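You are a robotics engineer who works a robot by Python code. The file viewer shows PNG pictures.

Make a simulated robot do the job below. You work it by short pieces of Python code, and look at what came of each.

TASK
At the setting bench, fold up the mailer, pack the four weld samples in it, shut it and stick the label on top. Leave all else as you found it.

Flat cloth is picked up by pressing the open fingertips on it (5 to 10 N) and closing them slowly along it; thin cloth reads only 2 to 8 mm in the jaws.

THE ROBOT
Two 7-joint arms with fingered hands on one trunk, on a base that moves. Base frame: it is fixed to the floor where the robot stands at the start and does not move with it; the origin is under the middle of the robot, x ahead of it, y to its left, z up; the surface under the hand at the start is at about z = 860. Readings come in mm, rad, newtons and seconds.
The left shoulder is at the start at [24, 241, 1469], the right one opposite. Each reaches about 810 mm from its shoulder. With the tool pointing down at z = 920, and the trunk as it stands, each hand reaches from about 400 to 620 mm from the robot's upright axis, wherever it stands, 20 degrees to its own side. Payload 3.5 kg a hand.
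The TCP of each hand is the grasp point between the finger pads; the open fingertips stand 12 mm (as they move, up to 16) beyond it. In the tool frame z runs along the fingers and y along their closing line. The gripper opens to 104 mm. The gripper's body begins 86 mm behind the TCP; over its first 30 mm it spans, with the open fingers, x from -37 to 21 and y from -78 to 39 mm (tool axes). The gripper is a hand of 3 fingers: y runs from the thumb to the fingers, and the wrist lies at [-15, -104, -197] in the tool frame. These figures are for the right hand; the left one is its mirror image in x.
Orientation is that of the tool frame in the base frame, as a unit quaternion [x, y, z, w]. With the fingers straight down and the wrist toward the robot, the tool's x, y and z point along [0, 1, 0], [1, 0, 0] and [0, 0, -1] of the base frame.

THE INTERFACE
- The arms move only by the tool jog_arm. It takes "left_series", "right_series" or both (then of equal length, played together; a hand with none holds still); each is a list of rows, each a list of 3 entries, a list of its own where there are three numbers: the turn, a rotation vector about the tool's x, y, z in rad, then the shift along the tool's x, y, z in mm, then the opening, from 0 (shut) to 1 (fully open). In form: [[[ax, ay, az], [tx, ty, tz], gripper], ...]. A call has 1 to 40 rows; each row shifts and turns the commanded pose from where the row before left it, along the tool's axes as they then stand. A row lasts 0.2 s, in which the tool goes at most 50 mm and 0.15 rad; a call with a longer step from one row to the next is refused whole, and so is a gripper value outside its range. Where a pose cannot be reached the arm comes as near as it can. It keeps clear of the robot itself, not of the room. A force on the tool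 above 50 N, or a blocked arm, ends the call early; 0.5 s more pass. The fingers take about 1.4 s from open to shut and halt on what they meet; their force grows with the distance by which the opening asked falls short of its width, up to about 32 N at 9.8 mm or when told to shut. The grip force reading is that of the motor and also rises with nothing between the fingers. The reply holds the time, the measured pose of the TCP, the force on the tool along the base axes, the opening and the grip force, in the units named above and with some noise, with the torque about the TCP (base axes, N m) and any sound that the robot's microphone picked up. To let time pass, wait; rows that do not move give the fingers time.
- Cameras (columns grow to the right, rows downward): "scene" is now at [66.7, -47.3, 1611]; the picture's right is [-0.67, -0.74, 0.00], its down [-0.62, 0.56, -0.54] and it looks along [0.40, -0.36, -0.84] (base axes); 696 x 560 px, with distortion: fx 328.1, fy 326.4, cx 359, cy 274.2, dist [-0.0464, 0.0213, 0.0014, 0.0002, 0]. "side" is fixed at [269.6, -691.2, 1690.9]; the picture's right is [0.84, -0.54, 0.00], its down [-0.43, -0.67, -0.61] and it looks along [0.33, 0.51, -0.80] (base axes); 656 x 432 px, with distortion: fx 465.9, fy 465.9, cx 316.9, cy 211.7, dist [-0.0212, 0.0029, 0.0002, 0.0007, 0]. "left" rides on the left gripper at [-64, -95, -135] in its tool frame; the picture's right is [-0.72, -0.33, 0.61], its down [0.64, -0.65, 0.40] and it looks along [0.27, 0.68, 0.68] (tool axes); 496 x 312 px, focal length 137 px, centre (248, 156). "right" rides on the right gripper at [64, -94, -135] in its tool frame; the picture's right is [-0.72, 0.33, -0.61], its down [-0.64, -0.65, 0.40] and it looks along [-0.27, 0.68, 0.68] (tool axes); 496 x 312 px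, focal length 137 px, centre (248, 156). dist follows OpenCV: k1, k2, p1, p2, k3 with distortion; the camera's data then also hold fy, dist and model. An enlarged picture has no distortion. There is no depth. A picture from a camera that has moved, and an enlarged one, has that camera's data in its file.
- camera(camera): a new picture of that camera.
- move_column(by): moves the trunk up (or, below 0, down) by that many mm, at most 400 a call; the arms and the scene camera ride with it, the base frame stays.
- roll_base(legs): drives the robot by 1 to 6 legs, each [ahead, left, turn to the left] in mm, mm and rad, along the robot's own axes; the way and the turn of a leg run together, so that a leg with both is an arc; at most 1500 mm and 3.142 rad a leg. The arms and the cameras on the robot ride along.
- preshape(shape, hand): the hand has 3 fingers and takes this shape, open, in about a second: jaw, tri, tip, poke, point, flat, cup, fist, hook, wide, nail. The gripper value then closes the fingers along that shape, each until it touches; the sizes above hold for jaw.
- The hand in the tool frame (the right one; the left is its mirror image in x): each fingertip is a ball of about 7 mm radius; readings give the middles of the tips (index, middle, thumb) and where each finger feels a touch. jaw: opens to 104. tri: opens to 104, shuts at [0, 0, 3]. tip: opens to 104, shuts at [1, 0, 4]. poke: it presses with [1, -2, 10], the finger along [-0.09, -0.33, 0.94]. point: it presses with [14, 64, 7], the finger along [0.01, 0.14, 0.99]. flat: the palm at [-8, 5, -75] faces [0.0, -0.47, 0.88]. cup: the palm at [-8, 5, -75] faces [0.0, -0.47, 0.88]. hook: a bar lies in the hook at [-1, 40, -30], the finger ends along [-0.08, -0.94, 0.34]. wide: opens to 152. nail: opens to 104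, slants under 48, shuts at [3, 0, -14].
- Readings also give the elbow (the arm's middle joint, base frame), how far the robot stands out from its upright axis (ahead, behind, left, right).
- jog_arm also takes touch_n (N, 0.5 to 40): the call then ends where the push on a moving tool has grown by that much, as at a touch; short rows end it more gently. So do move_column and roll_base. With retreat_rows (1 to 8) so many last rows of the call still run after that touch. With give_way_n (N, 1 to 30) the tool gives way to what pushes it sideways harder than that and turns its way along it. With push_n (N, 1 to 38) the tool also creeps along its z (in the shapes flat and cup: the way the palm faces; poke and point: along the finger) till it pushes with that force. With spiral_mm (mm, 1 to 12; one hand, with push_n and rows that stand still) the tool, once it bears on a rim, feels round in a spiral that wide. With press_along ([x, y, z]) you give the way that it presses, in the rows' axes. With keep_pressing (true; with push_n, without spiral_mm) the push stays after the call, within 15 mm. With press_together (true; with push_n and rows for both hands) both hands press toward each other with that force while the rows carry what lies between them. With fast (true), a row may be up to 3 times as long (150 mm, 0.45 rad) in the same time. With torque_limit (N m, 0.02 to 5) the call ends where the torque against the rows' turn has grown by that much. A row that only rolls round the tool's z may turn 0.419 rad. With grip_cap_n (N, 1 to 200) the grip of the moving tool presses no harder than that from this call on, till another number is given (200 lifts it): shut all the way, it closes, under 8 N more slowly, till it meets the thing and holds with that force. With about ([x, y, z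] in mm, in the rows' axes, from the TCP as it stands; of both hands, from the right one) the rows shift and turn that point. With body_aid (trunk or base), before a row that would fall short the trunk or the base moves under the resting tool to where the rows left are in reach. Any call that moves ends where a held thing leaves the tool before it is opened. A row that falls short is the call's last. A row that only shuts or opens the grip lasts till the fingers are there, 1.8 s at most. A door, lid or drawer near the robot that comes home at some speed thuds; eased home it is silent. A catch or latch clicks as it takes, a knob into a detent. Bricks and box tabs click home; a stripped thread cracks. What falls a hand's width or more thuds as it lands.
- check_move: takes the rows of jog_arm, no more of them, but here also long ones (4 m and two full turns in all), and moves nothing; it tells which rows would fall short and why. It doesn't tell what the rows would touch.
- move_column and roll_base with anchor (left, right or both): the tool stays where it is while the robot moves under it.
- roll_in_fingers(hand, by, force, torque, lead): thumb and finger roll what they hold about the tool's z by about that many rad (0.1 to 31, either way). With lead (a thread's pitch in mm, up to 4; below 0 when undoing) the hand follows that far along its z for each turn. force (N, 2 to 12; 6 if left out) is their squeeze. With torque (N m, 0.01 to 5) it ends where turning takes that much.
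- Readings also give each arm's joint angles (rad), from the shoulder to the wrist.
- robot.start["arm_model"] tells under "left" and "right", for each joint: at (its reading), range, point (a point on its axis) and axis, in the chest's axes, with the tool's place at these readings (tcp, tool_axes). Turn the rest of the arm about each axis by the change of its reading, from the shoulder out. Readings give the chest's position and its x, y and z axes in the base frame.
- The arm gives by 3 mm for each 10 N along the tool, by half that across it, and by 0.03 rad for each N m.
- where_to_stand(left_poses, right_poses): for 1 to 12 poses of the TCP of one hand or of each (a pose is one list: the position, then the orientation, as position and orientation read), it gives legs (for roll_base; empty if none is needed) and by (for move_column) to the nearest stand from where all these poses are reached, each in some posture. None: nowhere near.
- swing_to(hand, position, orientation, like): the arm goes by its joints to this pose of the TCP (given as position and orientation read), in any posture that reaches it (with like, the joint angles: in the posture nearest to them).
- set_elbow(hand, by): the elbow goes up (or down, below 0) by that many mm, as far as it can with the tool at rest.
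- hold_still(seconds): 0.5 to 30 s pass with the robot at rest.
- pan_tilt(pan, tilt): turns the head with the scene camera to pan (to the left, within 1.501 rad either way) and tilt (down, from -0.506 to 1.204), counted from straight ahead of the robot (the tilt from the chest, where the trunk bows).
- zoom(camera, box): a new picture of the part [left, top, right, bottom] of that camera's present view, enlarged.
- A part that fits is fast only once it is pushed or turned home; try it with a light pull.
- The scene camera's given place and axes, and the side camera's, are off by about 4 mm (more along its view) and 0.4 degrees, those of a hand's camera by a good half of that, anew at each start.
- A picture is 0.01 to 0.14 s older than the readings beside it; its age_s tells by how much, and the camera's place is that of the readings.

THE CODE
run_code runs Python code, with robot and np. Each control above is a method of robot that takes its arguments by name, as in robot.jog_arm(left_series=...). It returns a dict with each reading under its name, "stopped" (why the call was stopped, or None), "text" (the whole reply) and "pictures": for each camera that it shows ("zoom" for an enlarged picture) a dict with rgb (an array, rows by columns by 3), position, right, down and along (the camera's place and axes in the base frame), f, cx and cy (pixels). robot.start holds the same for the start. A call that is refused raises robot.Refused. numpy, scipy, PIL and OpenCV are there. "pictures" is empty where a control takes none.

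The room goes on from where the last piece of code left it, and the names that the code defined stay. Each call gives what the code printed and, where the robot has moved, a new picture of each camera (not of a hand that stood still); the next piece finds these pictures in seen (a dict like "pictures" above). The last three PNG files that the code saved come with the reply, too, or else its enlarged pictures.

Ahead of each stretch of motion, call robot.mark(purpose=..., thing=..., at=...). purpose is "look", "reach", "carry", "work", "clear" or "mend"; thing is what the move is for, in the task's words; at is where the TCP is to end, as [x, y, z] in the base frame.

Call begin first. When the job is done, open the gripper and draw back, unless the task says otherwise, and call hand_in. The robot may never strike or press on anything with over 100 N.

Request:
begin()

```text
The code runs in /workdir/runs/start0.
time_s: 0.0
left_position: [282.8, -32.2, 996.9]
left_orientation: [0.707, 0.707, 0.0, 0.0]
left_wrist_force: [0.5, -0.2, -0.6]
left_wrist_torque: [0.03, 0.04, 0.0]
left_gripper_width: 103.4
left_grip_force: 0.1
left_shape: jaw
left_fingertips: [[-6.2, 58.5, 2.9], [11.5, 59.5, 4.1], [0.3, -59.3, 2.3]]
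left_joint angles: [0.042, 0.045, -1.079, 1.796, -0.515, -1.456, 1.065]
left_elbow: [45.3, 230.2, 1166.5]
right_position: [297.9, -398.9, 982.4]
right_orientation: [0.707, 0.707, 0.0, 0.0]
right_wrist_force: [-0.1, -0.4, -0.3]
right_wrist_torque: [-0.01, -0.03, 0.04]
right_gripper_width: 103.6
right_grip_force: 0.1
right_shape: jaw
right_fingertips: [[6.1, 57.6, 3.5], [-10.9, 59.5, 3.3], [-0.4, -58.7, 0.9]]
right_joint angles: [-0.553, 0.731, 0.089, 1.93, 0.511, -0.709, 0.269]
right_elbow: [-71.2, -442.0, 1263.2]
trunk travel left (down, up): [-563.0, 191.0]
robot x, y, heading: [0.1, 2.4, 0.001]
stands out: [374.0, 240.0, 306.0, 514.0]
chest position: [3.0, 0.2, 1468.8]
chest axes: [[1.0, 0.0, -0.0098], [0.0, 1.0, 0.0], [0.0098, 0.0, 1.0]]
head pan, tilt: [-0.737, 0.998]
at 0 s; pictures: scene, right, left, side
```

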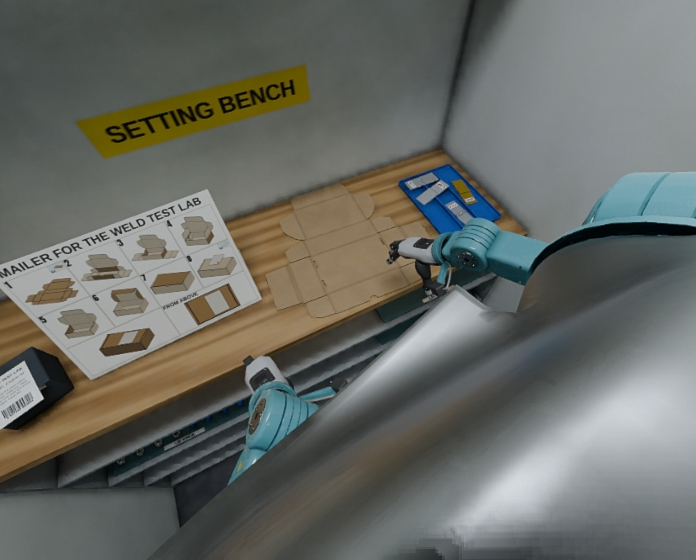

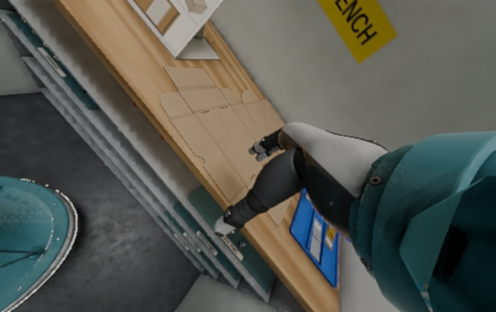

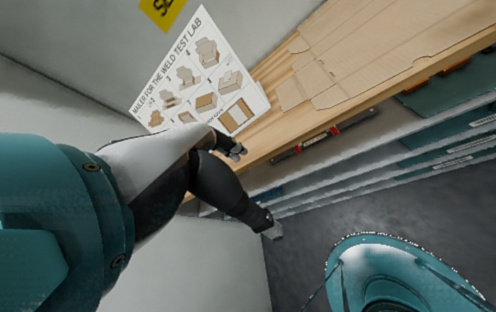

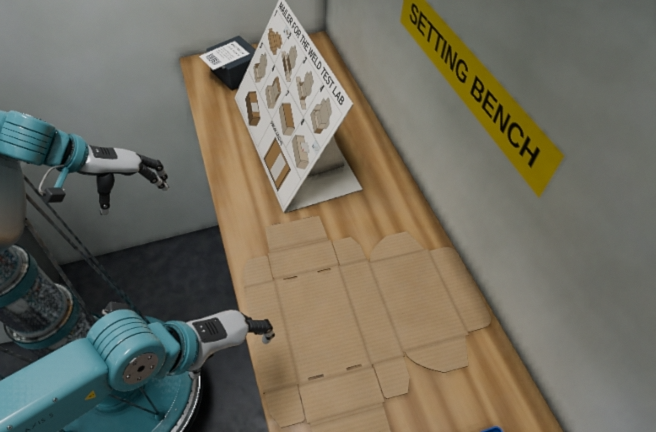

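```python
import numpy as np, cv2
from PIL import Image
print(robot.start.keys())
print(robot.start['text'])
for k,v in robot.start['pictures'].items():
    print(k,{a:(b if a!='rgb' else b.shape) for a,b in v.items()})
print(robot.start['arm_model'])
r=robot.zoom(camera='scene',box=[0,180,270,390])
Image.fromarray(r['pictures']['zoom']['rgb']).save('card.png')
print({a:(b if a!='rgb' else b.shape) for a,b in r['pictures']['zoom'].items()})
```

```text
dict_keys(['stopped', 'text', 'time_s', 'left_position', 'left_orientation', 'left_wrist_force', 'left_wrist_torque', 'left_gripper_width', 'left_grip_force', 'left_shape', 'left_fingertips', 'left_joint angles', 'left_elbow', 'right_position', 'right_orientation', 'right_wrist_force', 'right_wrist_torque', 'right_gripper_width', 'right_grip_force', 'right_shape', 'right_fingertips', 'right_joint angles', 'right_elbow', 'trunk travel left (down, up)', 'robot x, y, heading', 'stands out', 'chest position', 'chest axes', 'head pan, tilt', 'pictures', 'arm_model'])
time_s: 0.0
left_position: [282.8, -32.2, 996.9]
left_orientation: [0.707, 0.707, 0.0, 0.0]
left_wrist_force: [0.5, -0.2, -0.6]
left_wrist_torque: [0.03, 0.04, 0.0]
left_gripper_width: 103.4
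left_grip_force: 0.1
left_shape: jaw
left_fingertips: [[-6.2, 58.5, 2.9], [11.5, 59.5, 4.1], [0.3, -59.3, 2.3]]
left_joint angles: [0.042, 0.045, -1.079, 1.796, -0.515, -1.456, 1.065]
left_elbow: [45.3, 230.2, 1166.5]
right_position: [297.9, -398.9, 982.4]
right_orientation: [0.707, 0.707, 0.0, 0.0]
right_wrist_force: [-0.1, -0.4, -0.3]
right_wrist_torque: [-0.01, -0.03, 0.04]
right_gripper_width: 103.6
right_grip_force: 0.1
right_shape: jaw
right_fingertips: [[6.1, 57.6, 3.5], [-10.9, 59.5, 3.3], [-0.4, -58.7, 0.9]]
right_joint angles: [-0.553, 0.731, 0.089, 1.93, 0.511, -0.709, 0.269]
right_elbow: [-71.2, -442.0, 1263.2]
trunk travel left (down, up): [-563.0, 191.0]
robot x, y, heading: [0.1, 2.4, 0.001]
stands out: [374.0, 240.0, 306.0, 514.0]
chest position: [3.0, 0.2, 1468.8]
chest axes: [[1.0, 0.0, -0.0098], [0.0, 1.0, 0.0], [0.0098, 0.0, 1.0]]
head pan, tilt: [-0.737, 0.998]
scene {'position': array([  66.7,  -47.3, 1611. ]), 'right': array([-0.6721, -0.7405,  0.    ]), 'down': array([-0.6226,  0.565 , -0.5414]), 'along': array([ 0.4009, -0.3639, -0.8408]), 'f': 328.1, 'cx': 359.0, 'cy': 274.2, 'fy': 326.4, 'dist': array([-0.0464,  0.0213,  0.0014,  0.0002,  0.    ]), 'model': 'radial', 'age_s': 0.02, 'rgb': (560, 696, 3)}
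right {'position': array([ 203.1, -335.2, 1116.8]), 'right': array([ 0.3266, -0.7183,  0.6144]), 'down': array([-0.6516, -0.642 , -0.4042]), 'along': array([ 0.6846, -0.2684, -0.6777]), 'f': 137.4, 'cx': 248.0, 'cy': 156.0, 'age_s': 0.039, 'rgb': (312, 496, 3)}
left {'position': array([ 187.9,  -96.2, 1132.9]), 'right': array([-0.3269, -0.7206, -0.6115]), 'down': array([-0.6528,  0.6401, -0.4053]), 'along': array([ 0.6834,  0.2666, -0.6797]), 'f': 137.4, 'cx': 248.0, 'cy': 156.0, 'age_s': 0.038, 'rgb': (312, 496, 3)}
side {'position': array([ 269.6, -691.2, 1690.9]), 'right': array([ 0.8401, -0.5424,  0.    ]), 'down': array([-0.4313, -0.6681, -0.6063]), 'along': array([ 0.3288,  0.5094, -0.7952]), 'f': 465.9, 'cx': 316.9, 'cy': 211.7, 'fy': 465.9, 'dist': array([-0.0212,  0.0029,  0.0002,  0.0007,  0.    ]), 'model': 'radial', 'age_s': 0.102, 'rgb': (432, 656, 3)}
{'left': {'at': [0.04259, 0.04538, -1.07896, 1.79525, -0.51522, -1.45543, 1.06413], 'range': [[-1.15192, 2.96706], [-0.40143, 2.56563], [-2.56563, 2.56563], [0.03491, 2.51327], [-2.86234, 2.86234], [-2.00713, 2.00713], [-3.00197, 3.00197]], 'point': [[20.0, 173.5, 0.0], [20.0, 240.5, 0.0], [23.8, 244.6, -90.3], [46.4, 228.9, -301.6], [90.9, 147.2, -311.6], [176.5, -17.3, -273.2], [210.1, -17.3, -316.8]], 'axis': [[0.0, -1.0, 0.0], [0.9991, 0.0, 0.0426], [-0.0425, -0.0454, 0.9981], [-0.8798, -0.4718, -0.0589], [-0.4522, 0.8686, -0.2027], [-0.6932, -0.4852, -0.533], [-0.6096, 0.0001, 0.7927]], 'slides': [False, False, False, False, False, False, False], 'tcp': [282.9, -32.4, -469.4], 'tool_axes': [[0.0001, 1.0, -0.0001], [1.0, -0.0001, 0.0098], [0.0098, -0.0001, -1.0]]}, 'right': {'at': [-0.55292, 0.73147, 0.08831, 1.92964, 0.51191, -0.70791, 0.26826], 'range': [[-1.15192, 2.96706], [-0.40143, 2.56563], [-2.56563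, 2.56563], [0.03491, 2.51327], [-2.86234, 2.86234], [-2.00713, 2.00713], [-3.00197, 3.00197]], 'point': [[20.0, -173.5, 0.0], [20.0, -240.5, 0.0], [-15.4, -301.0, -57.3], [-72.6, -443.9, -204.6], [11.3, -447.1, -246.0], [193.0, -414.3, -287.8], [226.5, -414.3, -331.4]], 'axis': [[0.0, -1.0, 0.0], [-0.851, 0.0, 0.5251], [-0.3908, -0.668, -0.6333], [0.2743, -0.7413, 0.6126], [0.9599, 0.1731, -0.2204], [0.2111, -0.9639, 0.1623], [0.6095, 0.0, -0.7928]], 'slides': [False, False, False, False, False, False, False], 'tcp': [299.3, -399.2, -484.0], 'tool_axes': [[-0.0011, 1.0, -0.0008], [1.0, 0.0011, 0.0096], [0.0096, -0.0008, -1.0]]}}
{'position': array([  66.7,  -47.3, 1611. ]), 'right': array([-0.6721, -0.7405,  0.    ]), 'down': array([-0.6226,  0.565 , -0.5414]), 'along': array([ 0.4009, -0.3639, -0.8408]), 'f': 818.4, 'cx': 918.6, 'cy': 255.0, 'age_s': 0.02, 'rgb': (562, 696, 3)}
at 0 s; pictures: card.png
```

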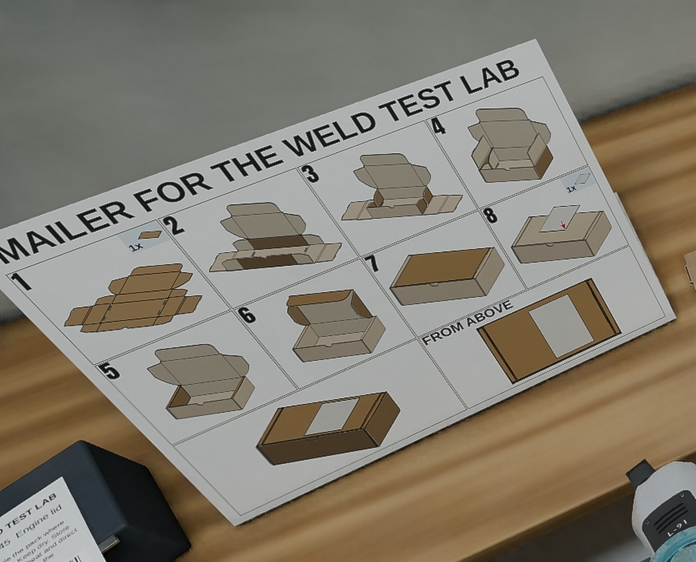

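```python
def Z(cam,box,name):
    r=robot.zoom(camera=cam,box=box); p=r['pictures']['zoom']
    Image.fromarray(p['rgb']).save(name); return p
z1=Z('scene',[10,240,140,320],'c1.png')
z2=Z('scene',[115,200,250,295],'c2.png')
z3=Z('scene',[45,275,175,370],'c3.png')
```

```text
at 0 s; pictures: c1.png, c2.png, c3.png
```

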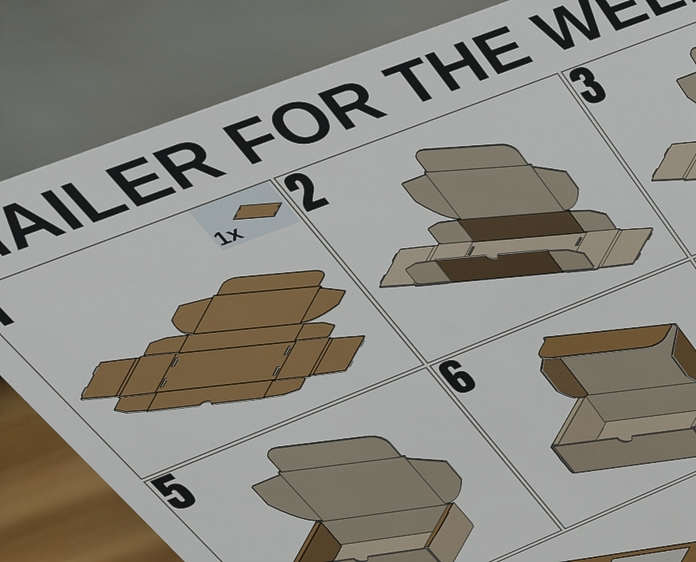

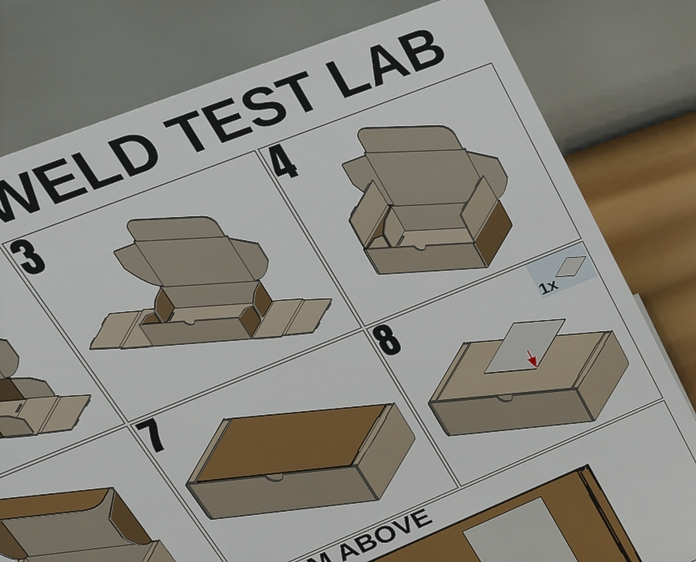

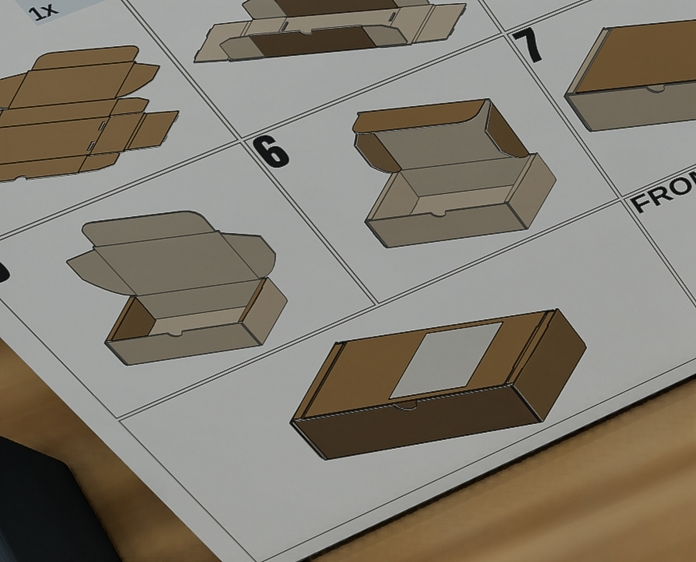

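```python
zb=Z('scene',[255,170,435,325],'b1.png')
zs=Z('side',[230,200,510,432],'b2.png')
zt=Z('scene',[390,150,520,250],'t1.png')
```

```text
at 0 s; pictures: b1.png, b2.png, t1.png
```

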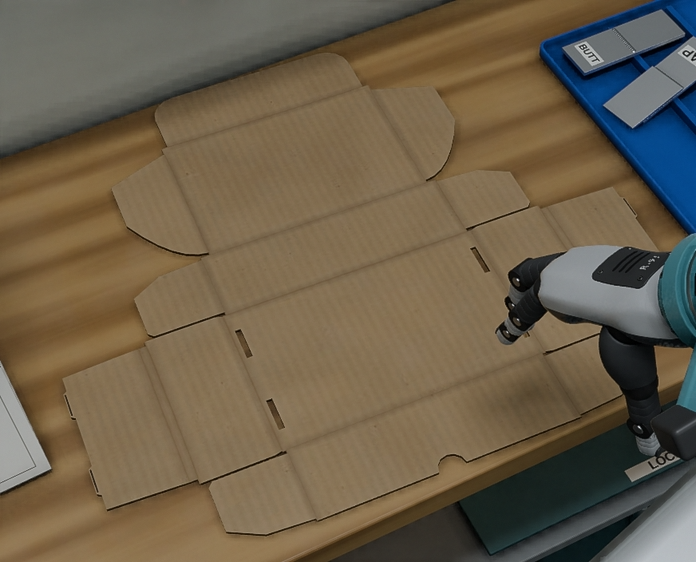

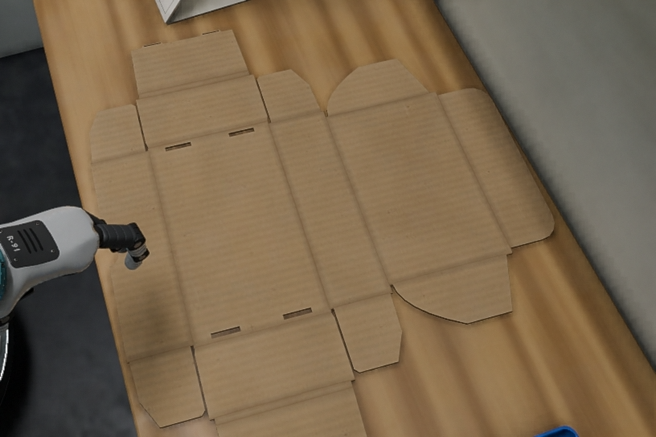

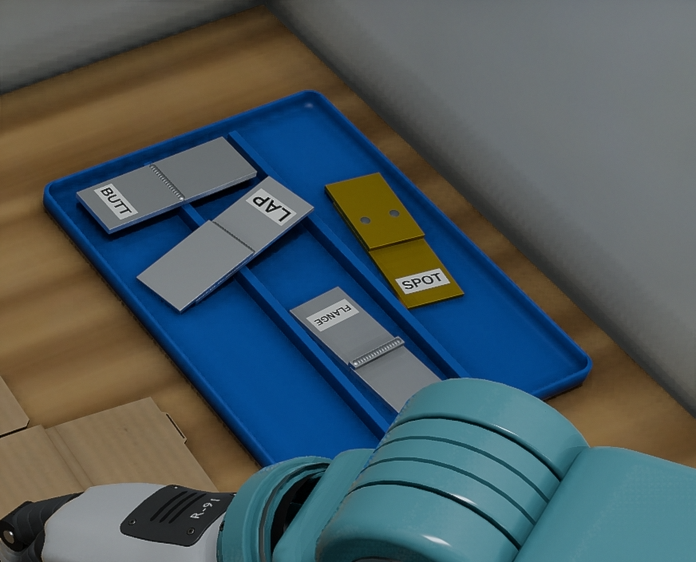

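```python
from scipy.spatial.transform import Rotation as Rot
def cam_R(p): return np.array([p['right'],p['down'],p['along']],float)
def proj(p,P):
    P=np.asarray(P,float); sh=P.shape[:-1]
    c=(P.reshape(-1,3)-p['position'])@cam_R(p).T
    x=c[:,0]/c[:,2]; y=c[:,1]/c[:,2]
    if 'dist' in p:
        k1,k2,p1,p2,k3=p['dist']; r2=x*x+y*y
        rad=1+k1*r2+k2*r2**2+k3*r2**3
        x,y=x*rad+2*p1*x*y+p2*(r2+2*x*x), y*rad+p1*(r2+2*y*y)+2*p2*x*y
    return np.stack([p['f']*x+p['cx'],p.get('fy',p['f'])*y+p['cy']],-1).reshape(*sh,2)
def ray(p,uv):
    u,v=uv
    if 'dist' in p:
        K=np.array([[p['f'],0,p['cx']],[0,p.get('fy',p['f']),p['cy']],[0,0,1.]])
        x,y=cv2.undistortPoints(np.array([[[u,v]]],float),K,np.array(p['dist'],float))[0,0]
    else: x=(u-p['cx'])/p['f']; y=(v-p['cy'])/p['f']
    d=np.array([x,y,1.])@cam_R(p); return d/np.linalg.norm(d)
def onz(p,uv,z):
    d=ray(p,uv); return p['position']+d*(z-p['position'][2])/d[2]
def tri(*obs):
    A=np.zeros((3,3)); b=np.zeros(3)
    for p,uv in obs:
        d=ray(p,uv); M=np.eye(3)-np.outer(d,d); A+=M; b+=M@p['position']
    X=np.linalg.solve(A,b)
    res=[np.linalg.norm(np.cross(X-p['position'],ray(p,uv))) for p,uv in obs]
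    return X.round(1),np.round(res,1)
def ortho(p,z,x0,x1,y0,y1,s=2,grid=50):
    # image: up = +x, left = +y
    xs=np.arange(x1,x0,-1/s); ys=np.arange(y1,y0,-1/s)
    X,Y=np.meshgrid(xs,ys,indexing='ij')
    uv=proj(p,np.stack([X,Y,np.full_like(X,z)],-1)).astype(np.float32)
    im=cv2.remap(p['rgb'],uv[...,0],uv[...,1],cv2.INTER_CUBIC)
    if grid:
        im=np.ascontiguousarray(im)
        for x in range(int(np.ceil(x0/grid))*grid,int(x1)+1,grid):
            r=int((x1-x)*s); cv2.line(im,(0,r),(8,r),(255,255,0),1); cv2.putText(im,str(x),(10,r+4),0,0.4,(255,255,0),1)
            for y in range(int(np.ceil(y0/grid))*grid,int(y1)+1,grid):
                c=int((y1-y)*s); cv2.drawMarker(im,(c,r),(0,255,255),0,5,1)
        for y in range(int(np.ceil(y0/grid))*grid,int(y1)+1,grid):
            c=int((y1-y)*s); cv2.putText(im,str(y),(c-14,12),0,0.4,(255,255,0),1)
    return im
def save(im,n): Image.fromarray(im).save(n)
# matching points zb (scene) / zs (side)
pts={'slotLB':((243,343),(242,132)),'slotLF':((275,414),(178,147)),'slotRB':((480,260),(298,313)),
'lidLflapcorner':((112,188),(395,59)),'lidRflapcorner':((435,87),(512,311)),'innerLback':((63,379),(232,30)),'innerLfront':((107,509),(132,49))}
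for k,(a,b) in pts.items(): print(k,tri((zb,a),(zs,b)),onz(zb,a,860).round(1),onz(zs,b,860).round(1))
save(ortho(zb,860,280,760,-680,-80,1.6),'o1.png'); save(ortho(zs,860,280,760,-680,-80,1.6),'o2.png')
save(ortho(robot.start['pictures']['scene'],860,200,860,-1000,600,0.7,100),'o3.png')
```

```text
slotLB (array([ 534.5, -301.3,  866.7]), array([7.4, 7.4])) [ 530.4 -304.8  860. ] [ 544.  -294.4  860. ]
slotLF (array([ 467.4, -279.2,  866.8]), array([6.9, 6.9])) [ 463.6 -282.7  860. ] [ 475.8 -272.4  860. ]
slotRB (array([ 470.4, -493.5,  866.5]), array([7.9, 7.9])) [ 465.4 -498.3  860. ] [ 479.8 -488.9  860. ]
lidLflapcorner (array([ 733.6, -317.6,  868.3]), array([7.6, 7.6])) [ 731.3 -321.2  860. ] [ 746.7 -309.6  860. ]
lidRflapcorner (array([ 640.1, -602.2,  867.5]), array([8.8, 8.8])) [ 635.4 -607.6  860. ] [ 652.9 -598.4  860. ]
innerLback (array([ 600.6, -180.2,  866.1]), array([7.4, 7.4])) [ 596.2 -182.8  860. ] [ 610.7 -171.8  860. ]
innerLfront (array([ 487.1, -141.7,  867.9]), array([8.2, 8.2])) [ 482.5 -144.7  860. ] [ 497.2 -131.6  860. ]
at 0 s; pictures: o1.png, o2.png, o3.png
```

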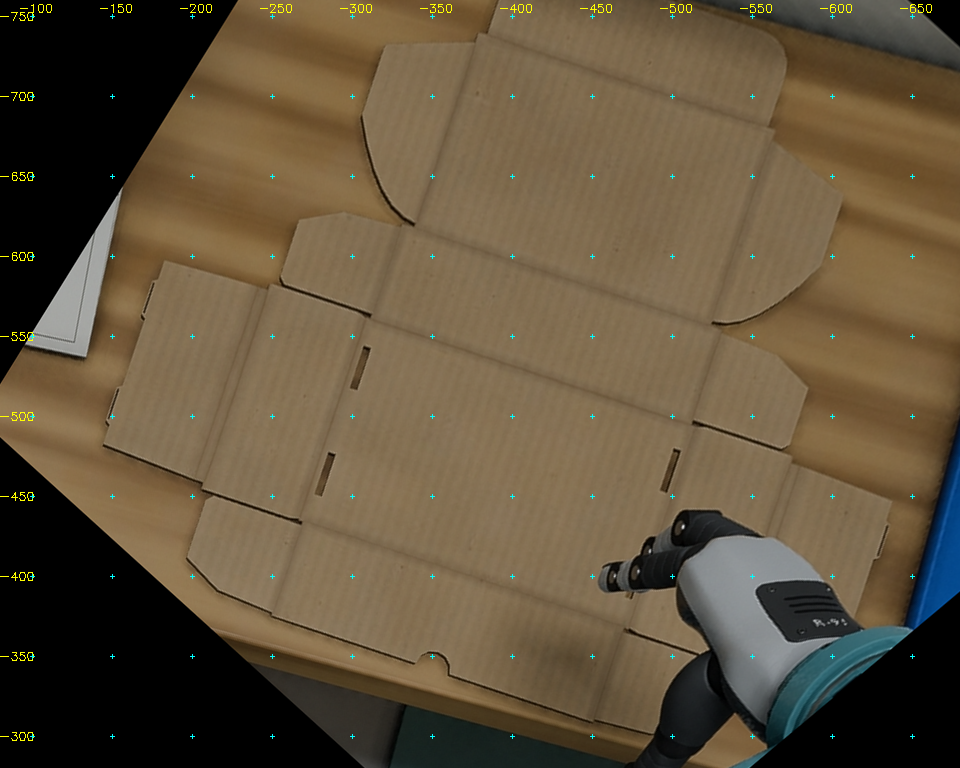

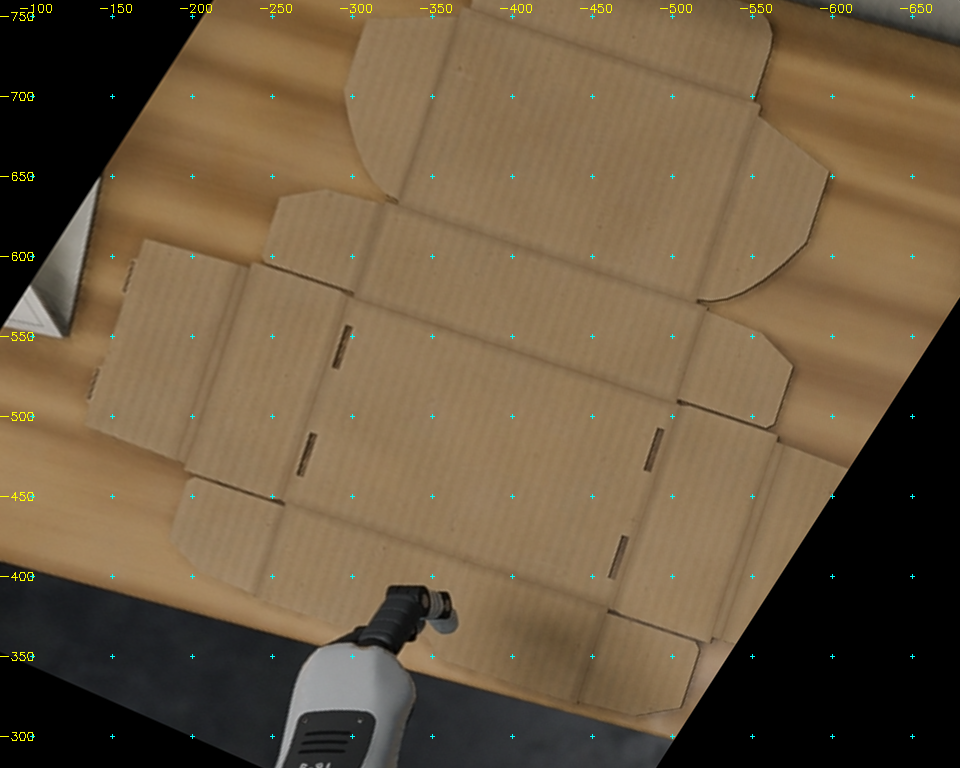

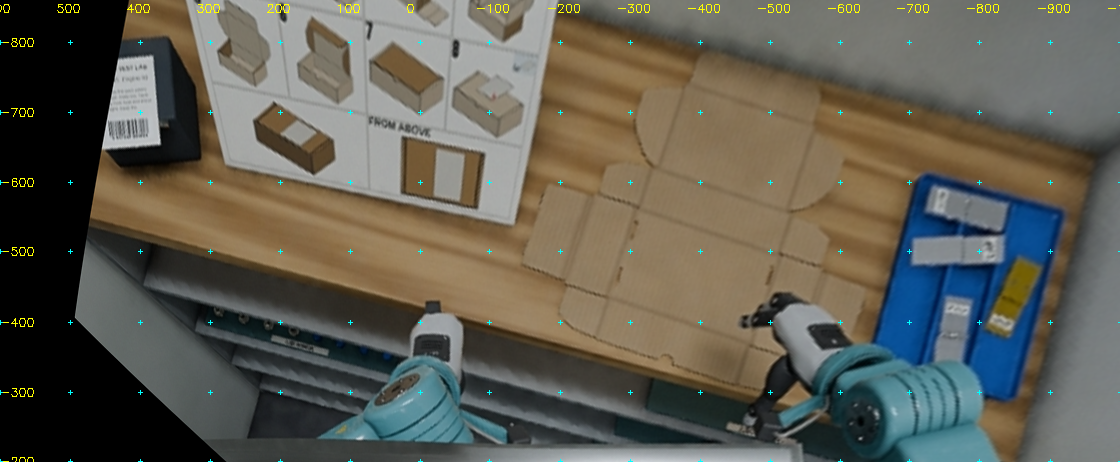

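```python
za=Z('scene',[260,255,345,325],'a1.png')
zh=Z('right',[200,110,310,250],'a2.png')
zr=Z('right',[140,50,300,170],'a3.png')
```

```text
at 0 s; pictures: a1.png, a2.png, a3.png
```

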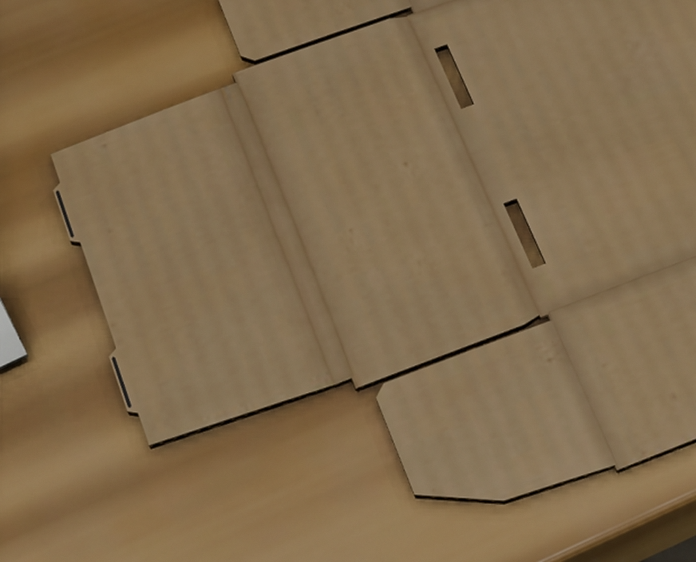

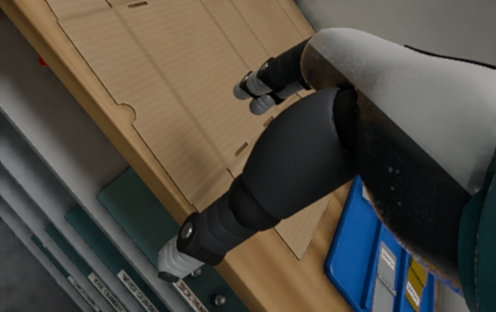

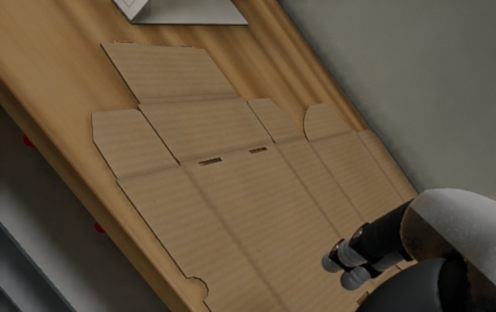

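```python
zl=Z('left',[260,20,380,120],'a4.png')
zlh=Z('side',[60,130,190,225],'a5.png')
zlab=Z('side',[180,25,275,95],'a6.png')
```

```text
at 0 s; pictures: a4.png, a5.png, a6.png
```

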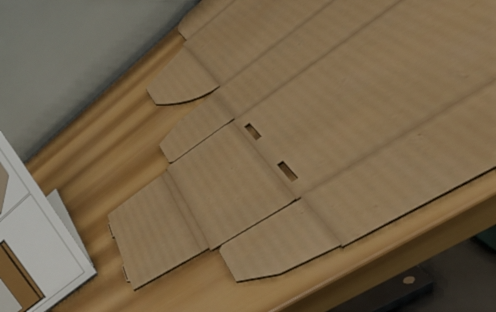

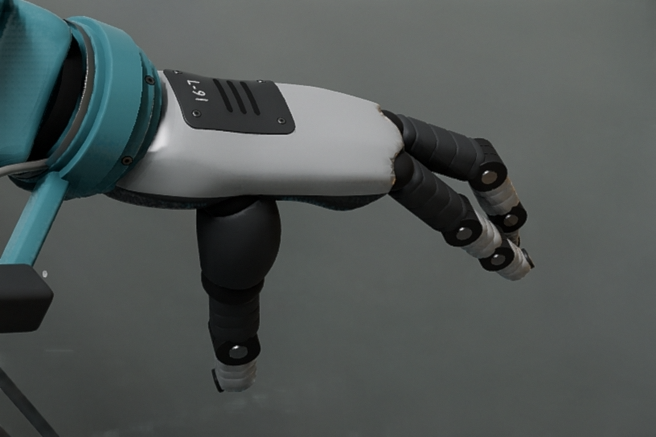

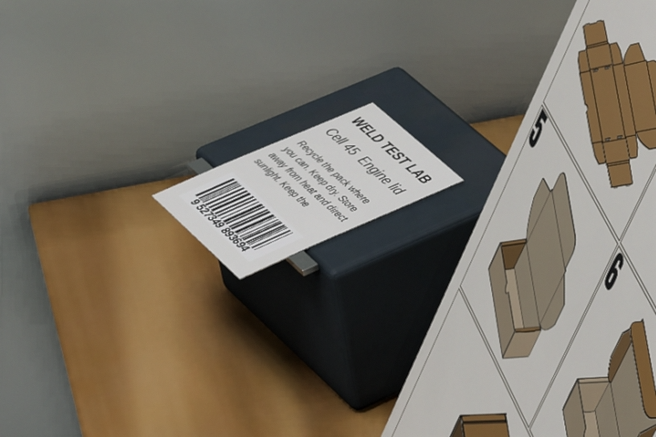

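```python
zl2=Z('left',[270,0,470,125],'tmp.png')
save(ortho(zl,862,340,660,-440,-120,2.5),'o1.png'); save(ortho(zr,862,340,660,-440,-120,2.5),'o2.png')
save(ortho(zh,862,280,600,-680,-300,2.5),'o3.png')
```

```text
at 0 s; pictures: o1.png, o2.png, o3.png
```

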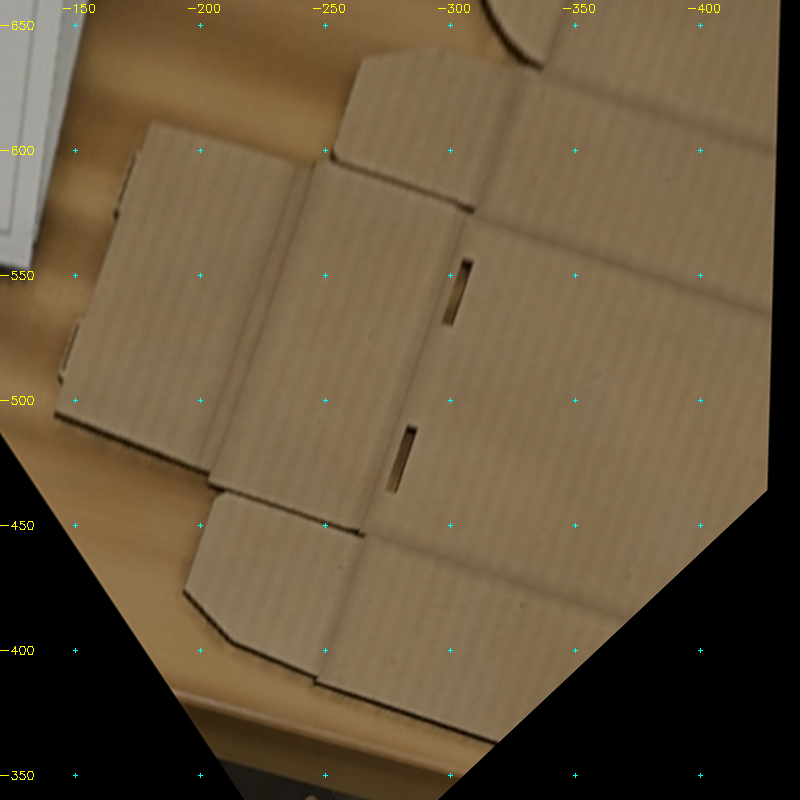

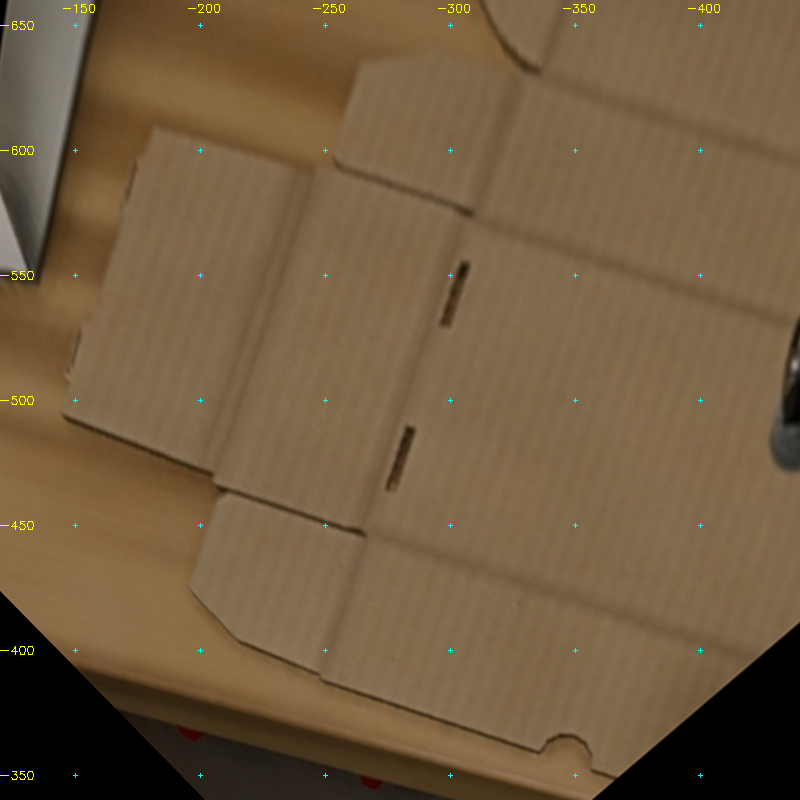

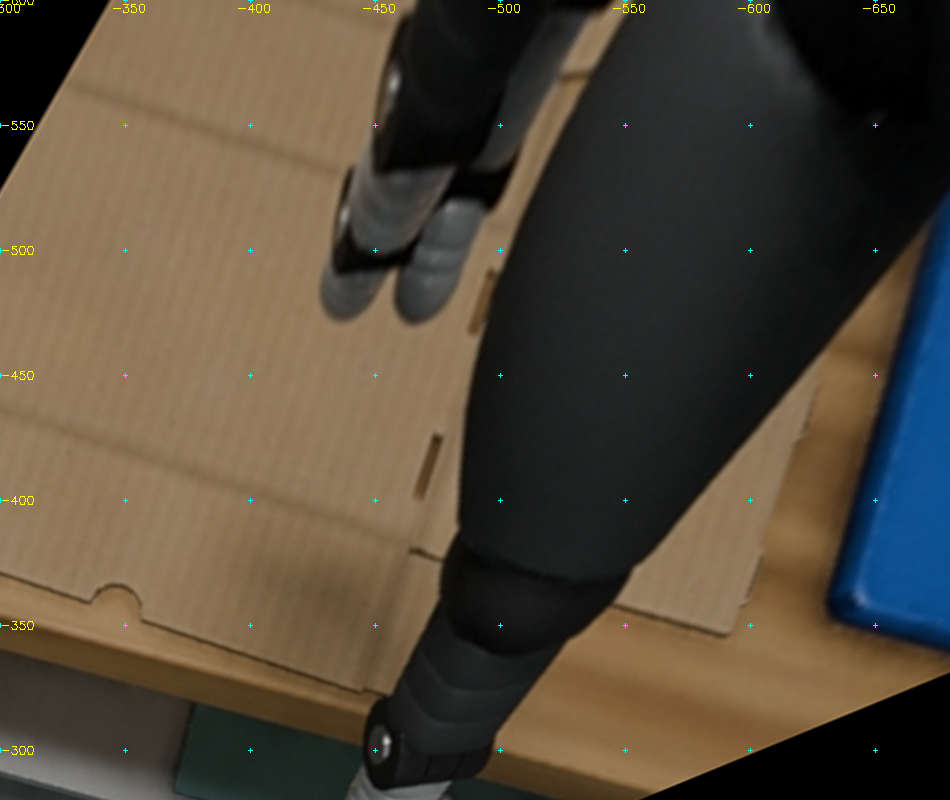

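```python
def zoom_at(cam,P,base,half=None):
    uv=proj(base,np.array(P,float)); H,W=base['rgb'].shape[:2]
    w=W/12.; h=H/12.
    if half: w=half; h=half*H/W
    l=np.clip(uv[0]-w,0,W-2*w); t=np.clip(uv[1]-h,0,H-2*h)
    return robot.zoom(camera=cam,box=[int(l),int(t),int(l+2*w+.99),int(t+2*h+.99)])['pictures']['zoom']
S0=robot.start['pictures']
feat={'sLB':(542.5,-302),'sLF':(476.5,-280.5),'sRF':(413.5,-471),'sRB':(479.5,-493),'iLB':(610,-181),'iLF':(495,-143),'eFL':(424,-195),'fwL':(388,-246),'eBL':(597,-254),'notchL':(360,-336),'dL':(748,-319),'dR':(651,-604)}
off={'scene':(-12,-2),'side':(0,8),'left':(0,0),'right':(0,0)}
PZ={}
rows=[]
for k,(x,y) in feat.items():
    row=[]
    for c in ['scene','side','left','right']:
        xx,yy=x+off[c][0],y+off[c][1]
        p=zoom_at(c,[xx,yy,862],S0[c]); PZ[k,c]=(p,xx,yy)
        im=ortho(p,862,xx-12,xx+12,yy-12,yy+12,8,0).copy()
        im=np.clip(im*1.5,0,255).astype(np.uint8)
        for i in range(0,192,16):
            for j in range(0,192,16): im[i,j]=(0,255,255)
        cv2.drawMarker(im,(96,96),(0,255,255),0,7,1); cv2.putText(im,k+' '+c,(2,12),0,0.4,(255,255,255),1)
        im[:,0]=0; im[0]=0
        row.append(im[:192,:192])
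    rows.append(np.hstack(row))
for i in range(3): save(np.vstack(rows[4*i:4*i+4]),f'm{i}.png')
```

```text
at 0 s; pictures: m0.png, m1.png, m2.png
```

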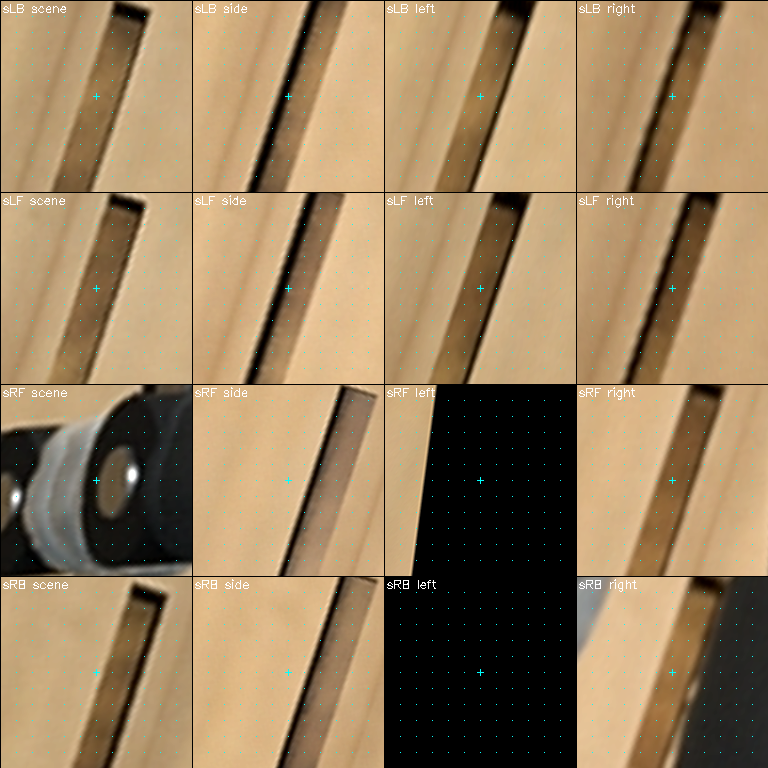

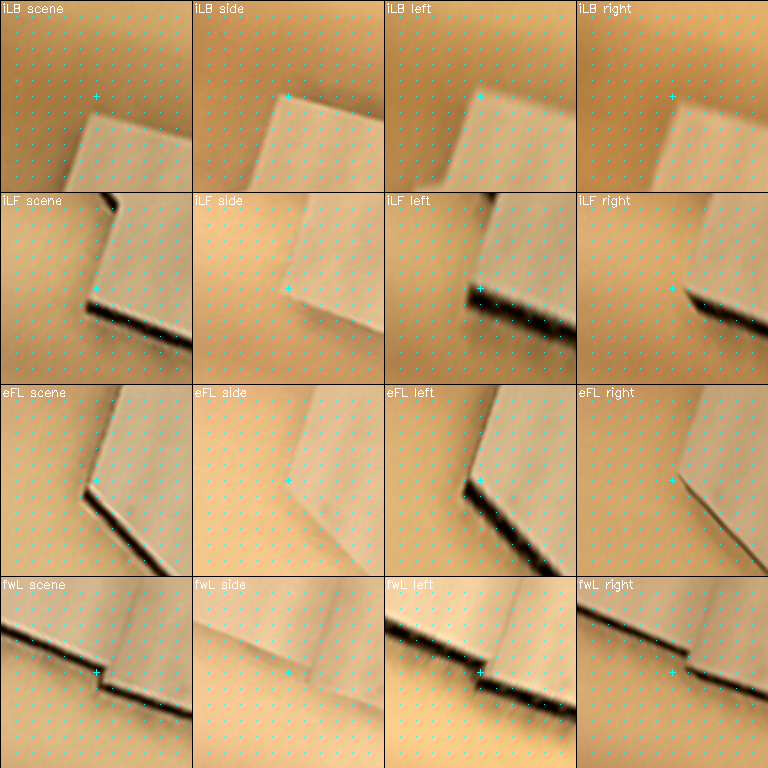

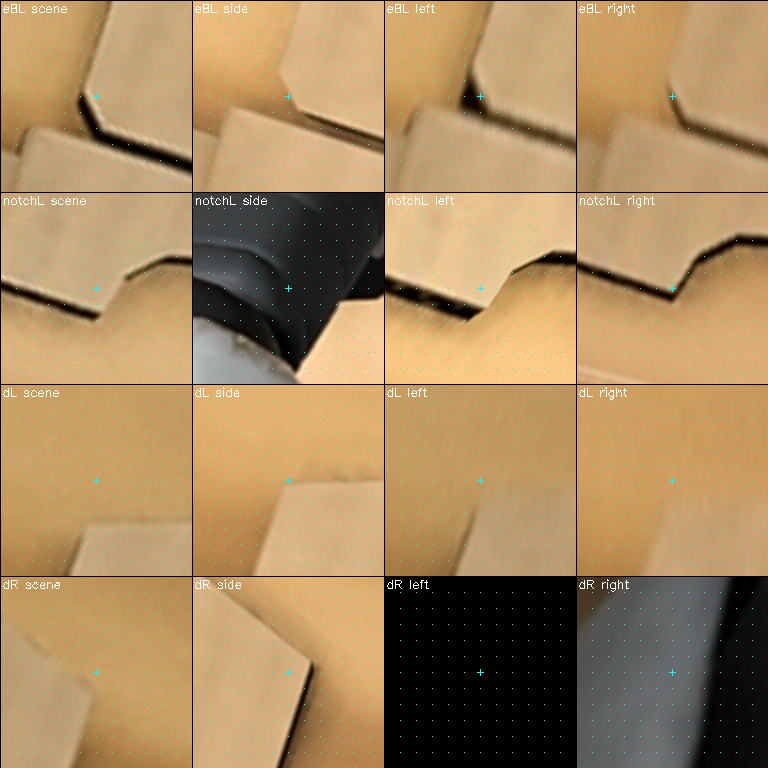

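```python
from scipy.optimize import least_squares
OBS=[]  # (cam, picture, uv, id)
def addpatch(k,c,col,row,name=None):
    p,xx,yy=PZ[k,c]; P=np.array([xx+12-row/8,yy+12-col/8,862.])
    OBS.append((c,{a:b for a,b in p.items() if a!='rgb'},proj(p,P),name or k))
def addortho(c,p,z,x1,y1,s,col,row,name):
    P=np.array([x1-row/s,y1-col/s,z]); OBS.append((c,{a:b for a,b in p.items() if a!='rgb'},proj(p,P),name))
C4=['scene','side','left','right']
for k,n,L in [('iLB',None,[(91,113),(87,94),(93,88),(102,102)]),('iLF',None,[(88,108),(90,98),(86,92),(107,96)]),('eFL',None,[(87,102),(95,106),(86,94),(102,90)]),
  ('fwL',None,[(100,106),(116,108),(98,100),(110,90)]),('eBL',None,[(84,92),(88,73),(90,66),(93,82)]),('eBL','oLB',[(31,127),(41,107),(40,103),(50,113)]),
  ('notchL',None,[(101,121),None,(101,118),(96,101)]),('dL',None,[(87,140),(93,100),None,None]),('dR',None,[(93,116),(118,87),None,None])]:
    for c,q in zip(C4,L):
        if q: addpatch(k,c,*q,name=n)
for n,q in [('sLB',(457,293)),('sLF',(402,459))]: addortho('left',zl,862,660,-120,2.5,*q,n)
for n,q in [('sLB',(455,294)),('sLF',(401,459))]: addortho('right',zr,862,660,-120,2.5,*q,n)
for n,q in [('sRF',(428,466)),('sRB',(483,301))]: addortho('right',zh,862,600,-300,2.5,*q,n)
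for n,q in [('sLB',(360,367)),('sLF',(325,474)),('sRB',(670,470))]: addortho('scene',zb,860,760,-80,1.6,*q,n)
for n,q in [('sLB',(342,347)),('sLF',(307,454)),('sRB',(654,450)),('sRF',(618,557))]: addortho('side',zs,860,760,-80,1.6,*q,n)
def corr(p,d):
    R=cam_R(p); q=dict(p)
    R2=Rot.from_rotvec(d[:3]).as_matrix()@R
    q['right'],q['down'],q['along']=R2; q['position']=np.array(p['position'])+d[3:]@R
    return q
CAL={c:np.zeros(6) for c in C4}
def bundle(OBS,known={},flat=[],sig=0.5):
    ids=sorted({o[3] for o in OBS if o[3] not in known})
    X0=[]
    for i in ids:
        ob=[(o[1],o[2]) for o in OBS if o[3]==i]
        X0.append(tri(*ob)[0] if len(ob)>1 else onz(*ob[0],862))
    def f(v):
        D={c:v[6*i:6*i+6] for i,c in enumerate(C4)}; X=dict(zip(ids,v[25:].reshape(-1,3))); X.update({k:np.array(a[0]) for k,a in known.items()})
        r=[]
        for c,p,uv,i in OBS:
            q=corr(p,D[c]); d=np.linalg.norm(X[i]-q['position'])
            r+=list((proj(q,X[i])-uv)/p['f']*d/(known[i][1] if i in known else sig))
        for c in C4:
            s=1 if c in('scene','side') else .6
            r+=list(D[c][:3]/(0.005*s))+list(D[c][3:]/(np.array([3,3,6])*s))
        r+=[(X[i][2]-v[24])/0.3 for i in flat]; r.append((v[24]-862)/3)
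        return np.array(r)
    s=least_squares(f,np.r_[np.zeros(24),862,np.ravel(X0)],x_scale=np.r_[np.tile([.005]*3+[3]*3,4),1,np.ones(3*len(ids))])
    return {c:s.x[6*i:6*i+6] for i,c in enumerate(C4)},dict(zip(ids,s.x[25:].reshape(-1,3))),s
CAL,X,s=bundle(OBS,flat=['sLB','sLF','sRF','sRB'])
np.set_printoptions(suppress=True,precision=4,linewidth=150)
print(s.cost,s.x[24]); print(CAL)
for k,v in X.items(): print(k,v.round(1))
```

```text
10.281031527192551 862.340374039134
{'scene': array([-0.0049,  0.0085, -0.0041, -3.3552, -1.8216,  3.5174]), 'side': array([ 0.0036, -0.0028, -0.0026,  1.1014,  1.2075,  2.0594]), 'left': array([0.0011, 0.0004, 0.0014, 0.0697, 0.5593, 0.685 ]), 'right': array([-0.0001,  0.0008, -0.0005,  0.1929,  0.8245, -4.7221])}
dL [ 746.4 -317.5  861.9]
dR [ 651.1 -603.6  861.5]
eBL [ 599.8 -251.7  861.9]
eFL [ 424.1 -192.9  861.5]
fwL [ 387.8 -245.6  861. ]
iLB [ 610.1 -179.2  862. ]
iLF [ 495.5 -140.8  861.3]
notchL [ 357.2 -335.2  862.2]
oLB [ 596.  -245.7  861.5]
sLB [ 542.3 -301.   862.3]
sLF [ 475.7 -279.1  862.3]
sRB [ 478.1 -494.   862.4]
sRF [ 411.7 -471.5  862.4]
at 0 s; pictures: none, as the robot has not moved
```

```python
def cal(c,p): return corr(p,CAL[c])
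class Fr:
    def __init__(s,o,yaw): s.o=np.array([o[0],o[1],860.]); s.yaw=yaw; s.R=Rot.from_euler('z',yaw).as_matrix()
    def w(s,p): return np.asarray(p,float)@s.R.T+s.o
    def l(s,P): return (np.asarray(P,float)-s.o)@s.R
B=Fr((477.0,-386.4),np.radians(-18.4))
def orthoF(p,F,h,a0,a1,b0,b1,s=2,grid=20,gain=1.3):
    xs=np.arange(a1,a0,-1/s); ys=np.arange(b1,b0,-1/s)
    X_,Y_=np.meshgrid(xs,ys,indexing='ij')
    uv=proj(p,F.w(np.stack([X_,Y_,np.full_like(X_,h)],-1))).astype(np.float32)
    im=cv2.remap(p['rgb'],uv[...,0],uv[...,1],cv2.INTER_CUBIC)
    im=np.ascontiguousarray(np.clip(im*gain,0,255).astype(np.uint8))
    if grid:
        for x in range(int(np.ceil(a0/grid))*grid,int(a1)+1,grid):
            r=int(round((a1-x)*s)); cv2.putText(im,str(x),(2,r+4),0,0.35,(255,255,0),1)
            for y in range(int(np.ceil(b0/grid))*grid,int(b1)+1,grid):
                c=int(round((b1-y)*s)); cv2.drawMarker(im,(c,r),(0,255,255),0,3,1)
        for y in range(int(np.ceil(b0/grid))*grid,int(b1)+1,grid):
            c=int(round((b1-y)*s)); cv2.putText(im,str(y),(c-12,10),0,0.35,(255,255,0),1)
    return im
zbl=Z('scene',[258,215,370,322],'tmp.png'); zbt=Z('scene',[275,178,390,265],'tmp.png')
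save(orthoF(cal('scene',zbl),B,2,-160,150,-20,260,3.5),'o1.png')
save(orthoF(cal('scene',zbt),B,2,110,360,-180,180,3),'o2.png')
save(orthoF(cal('scene',S0['scene']),B,0,-300,450,-650,950,0.75,100),'o3.png')
```

```text
at 0 s; pictures: o1.png, o2.png, o3.png
```

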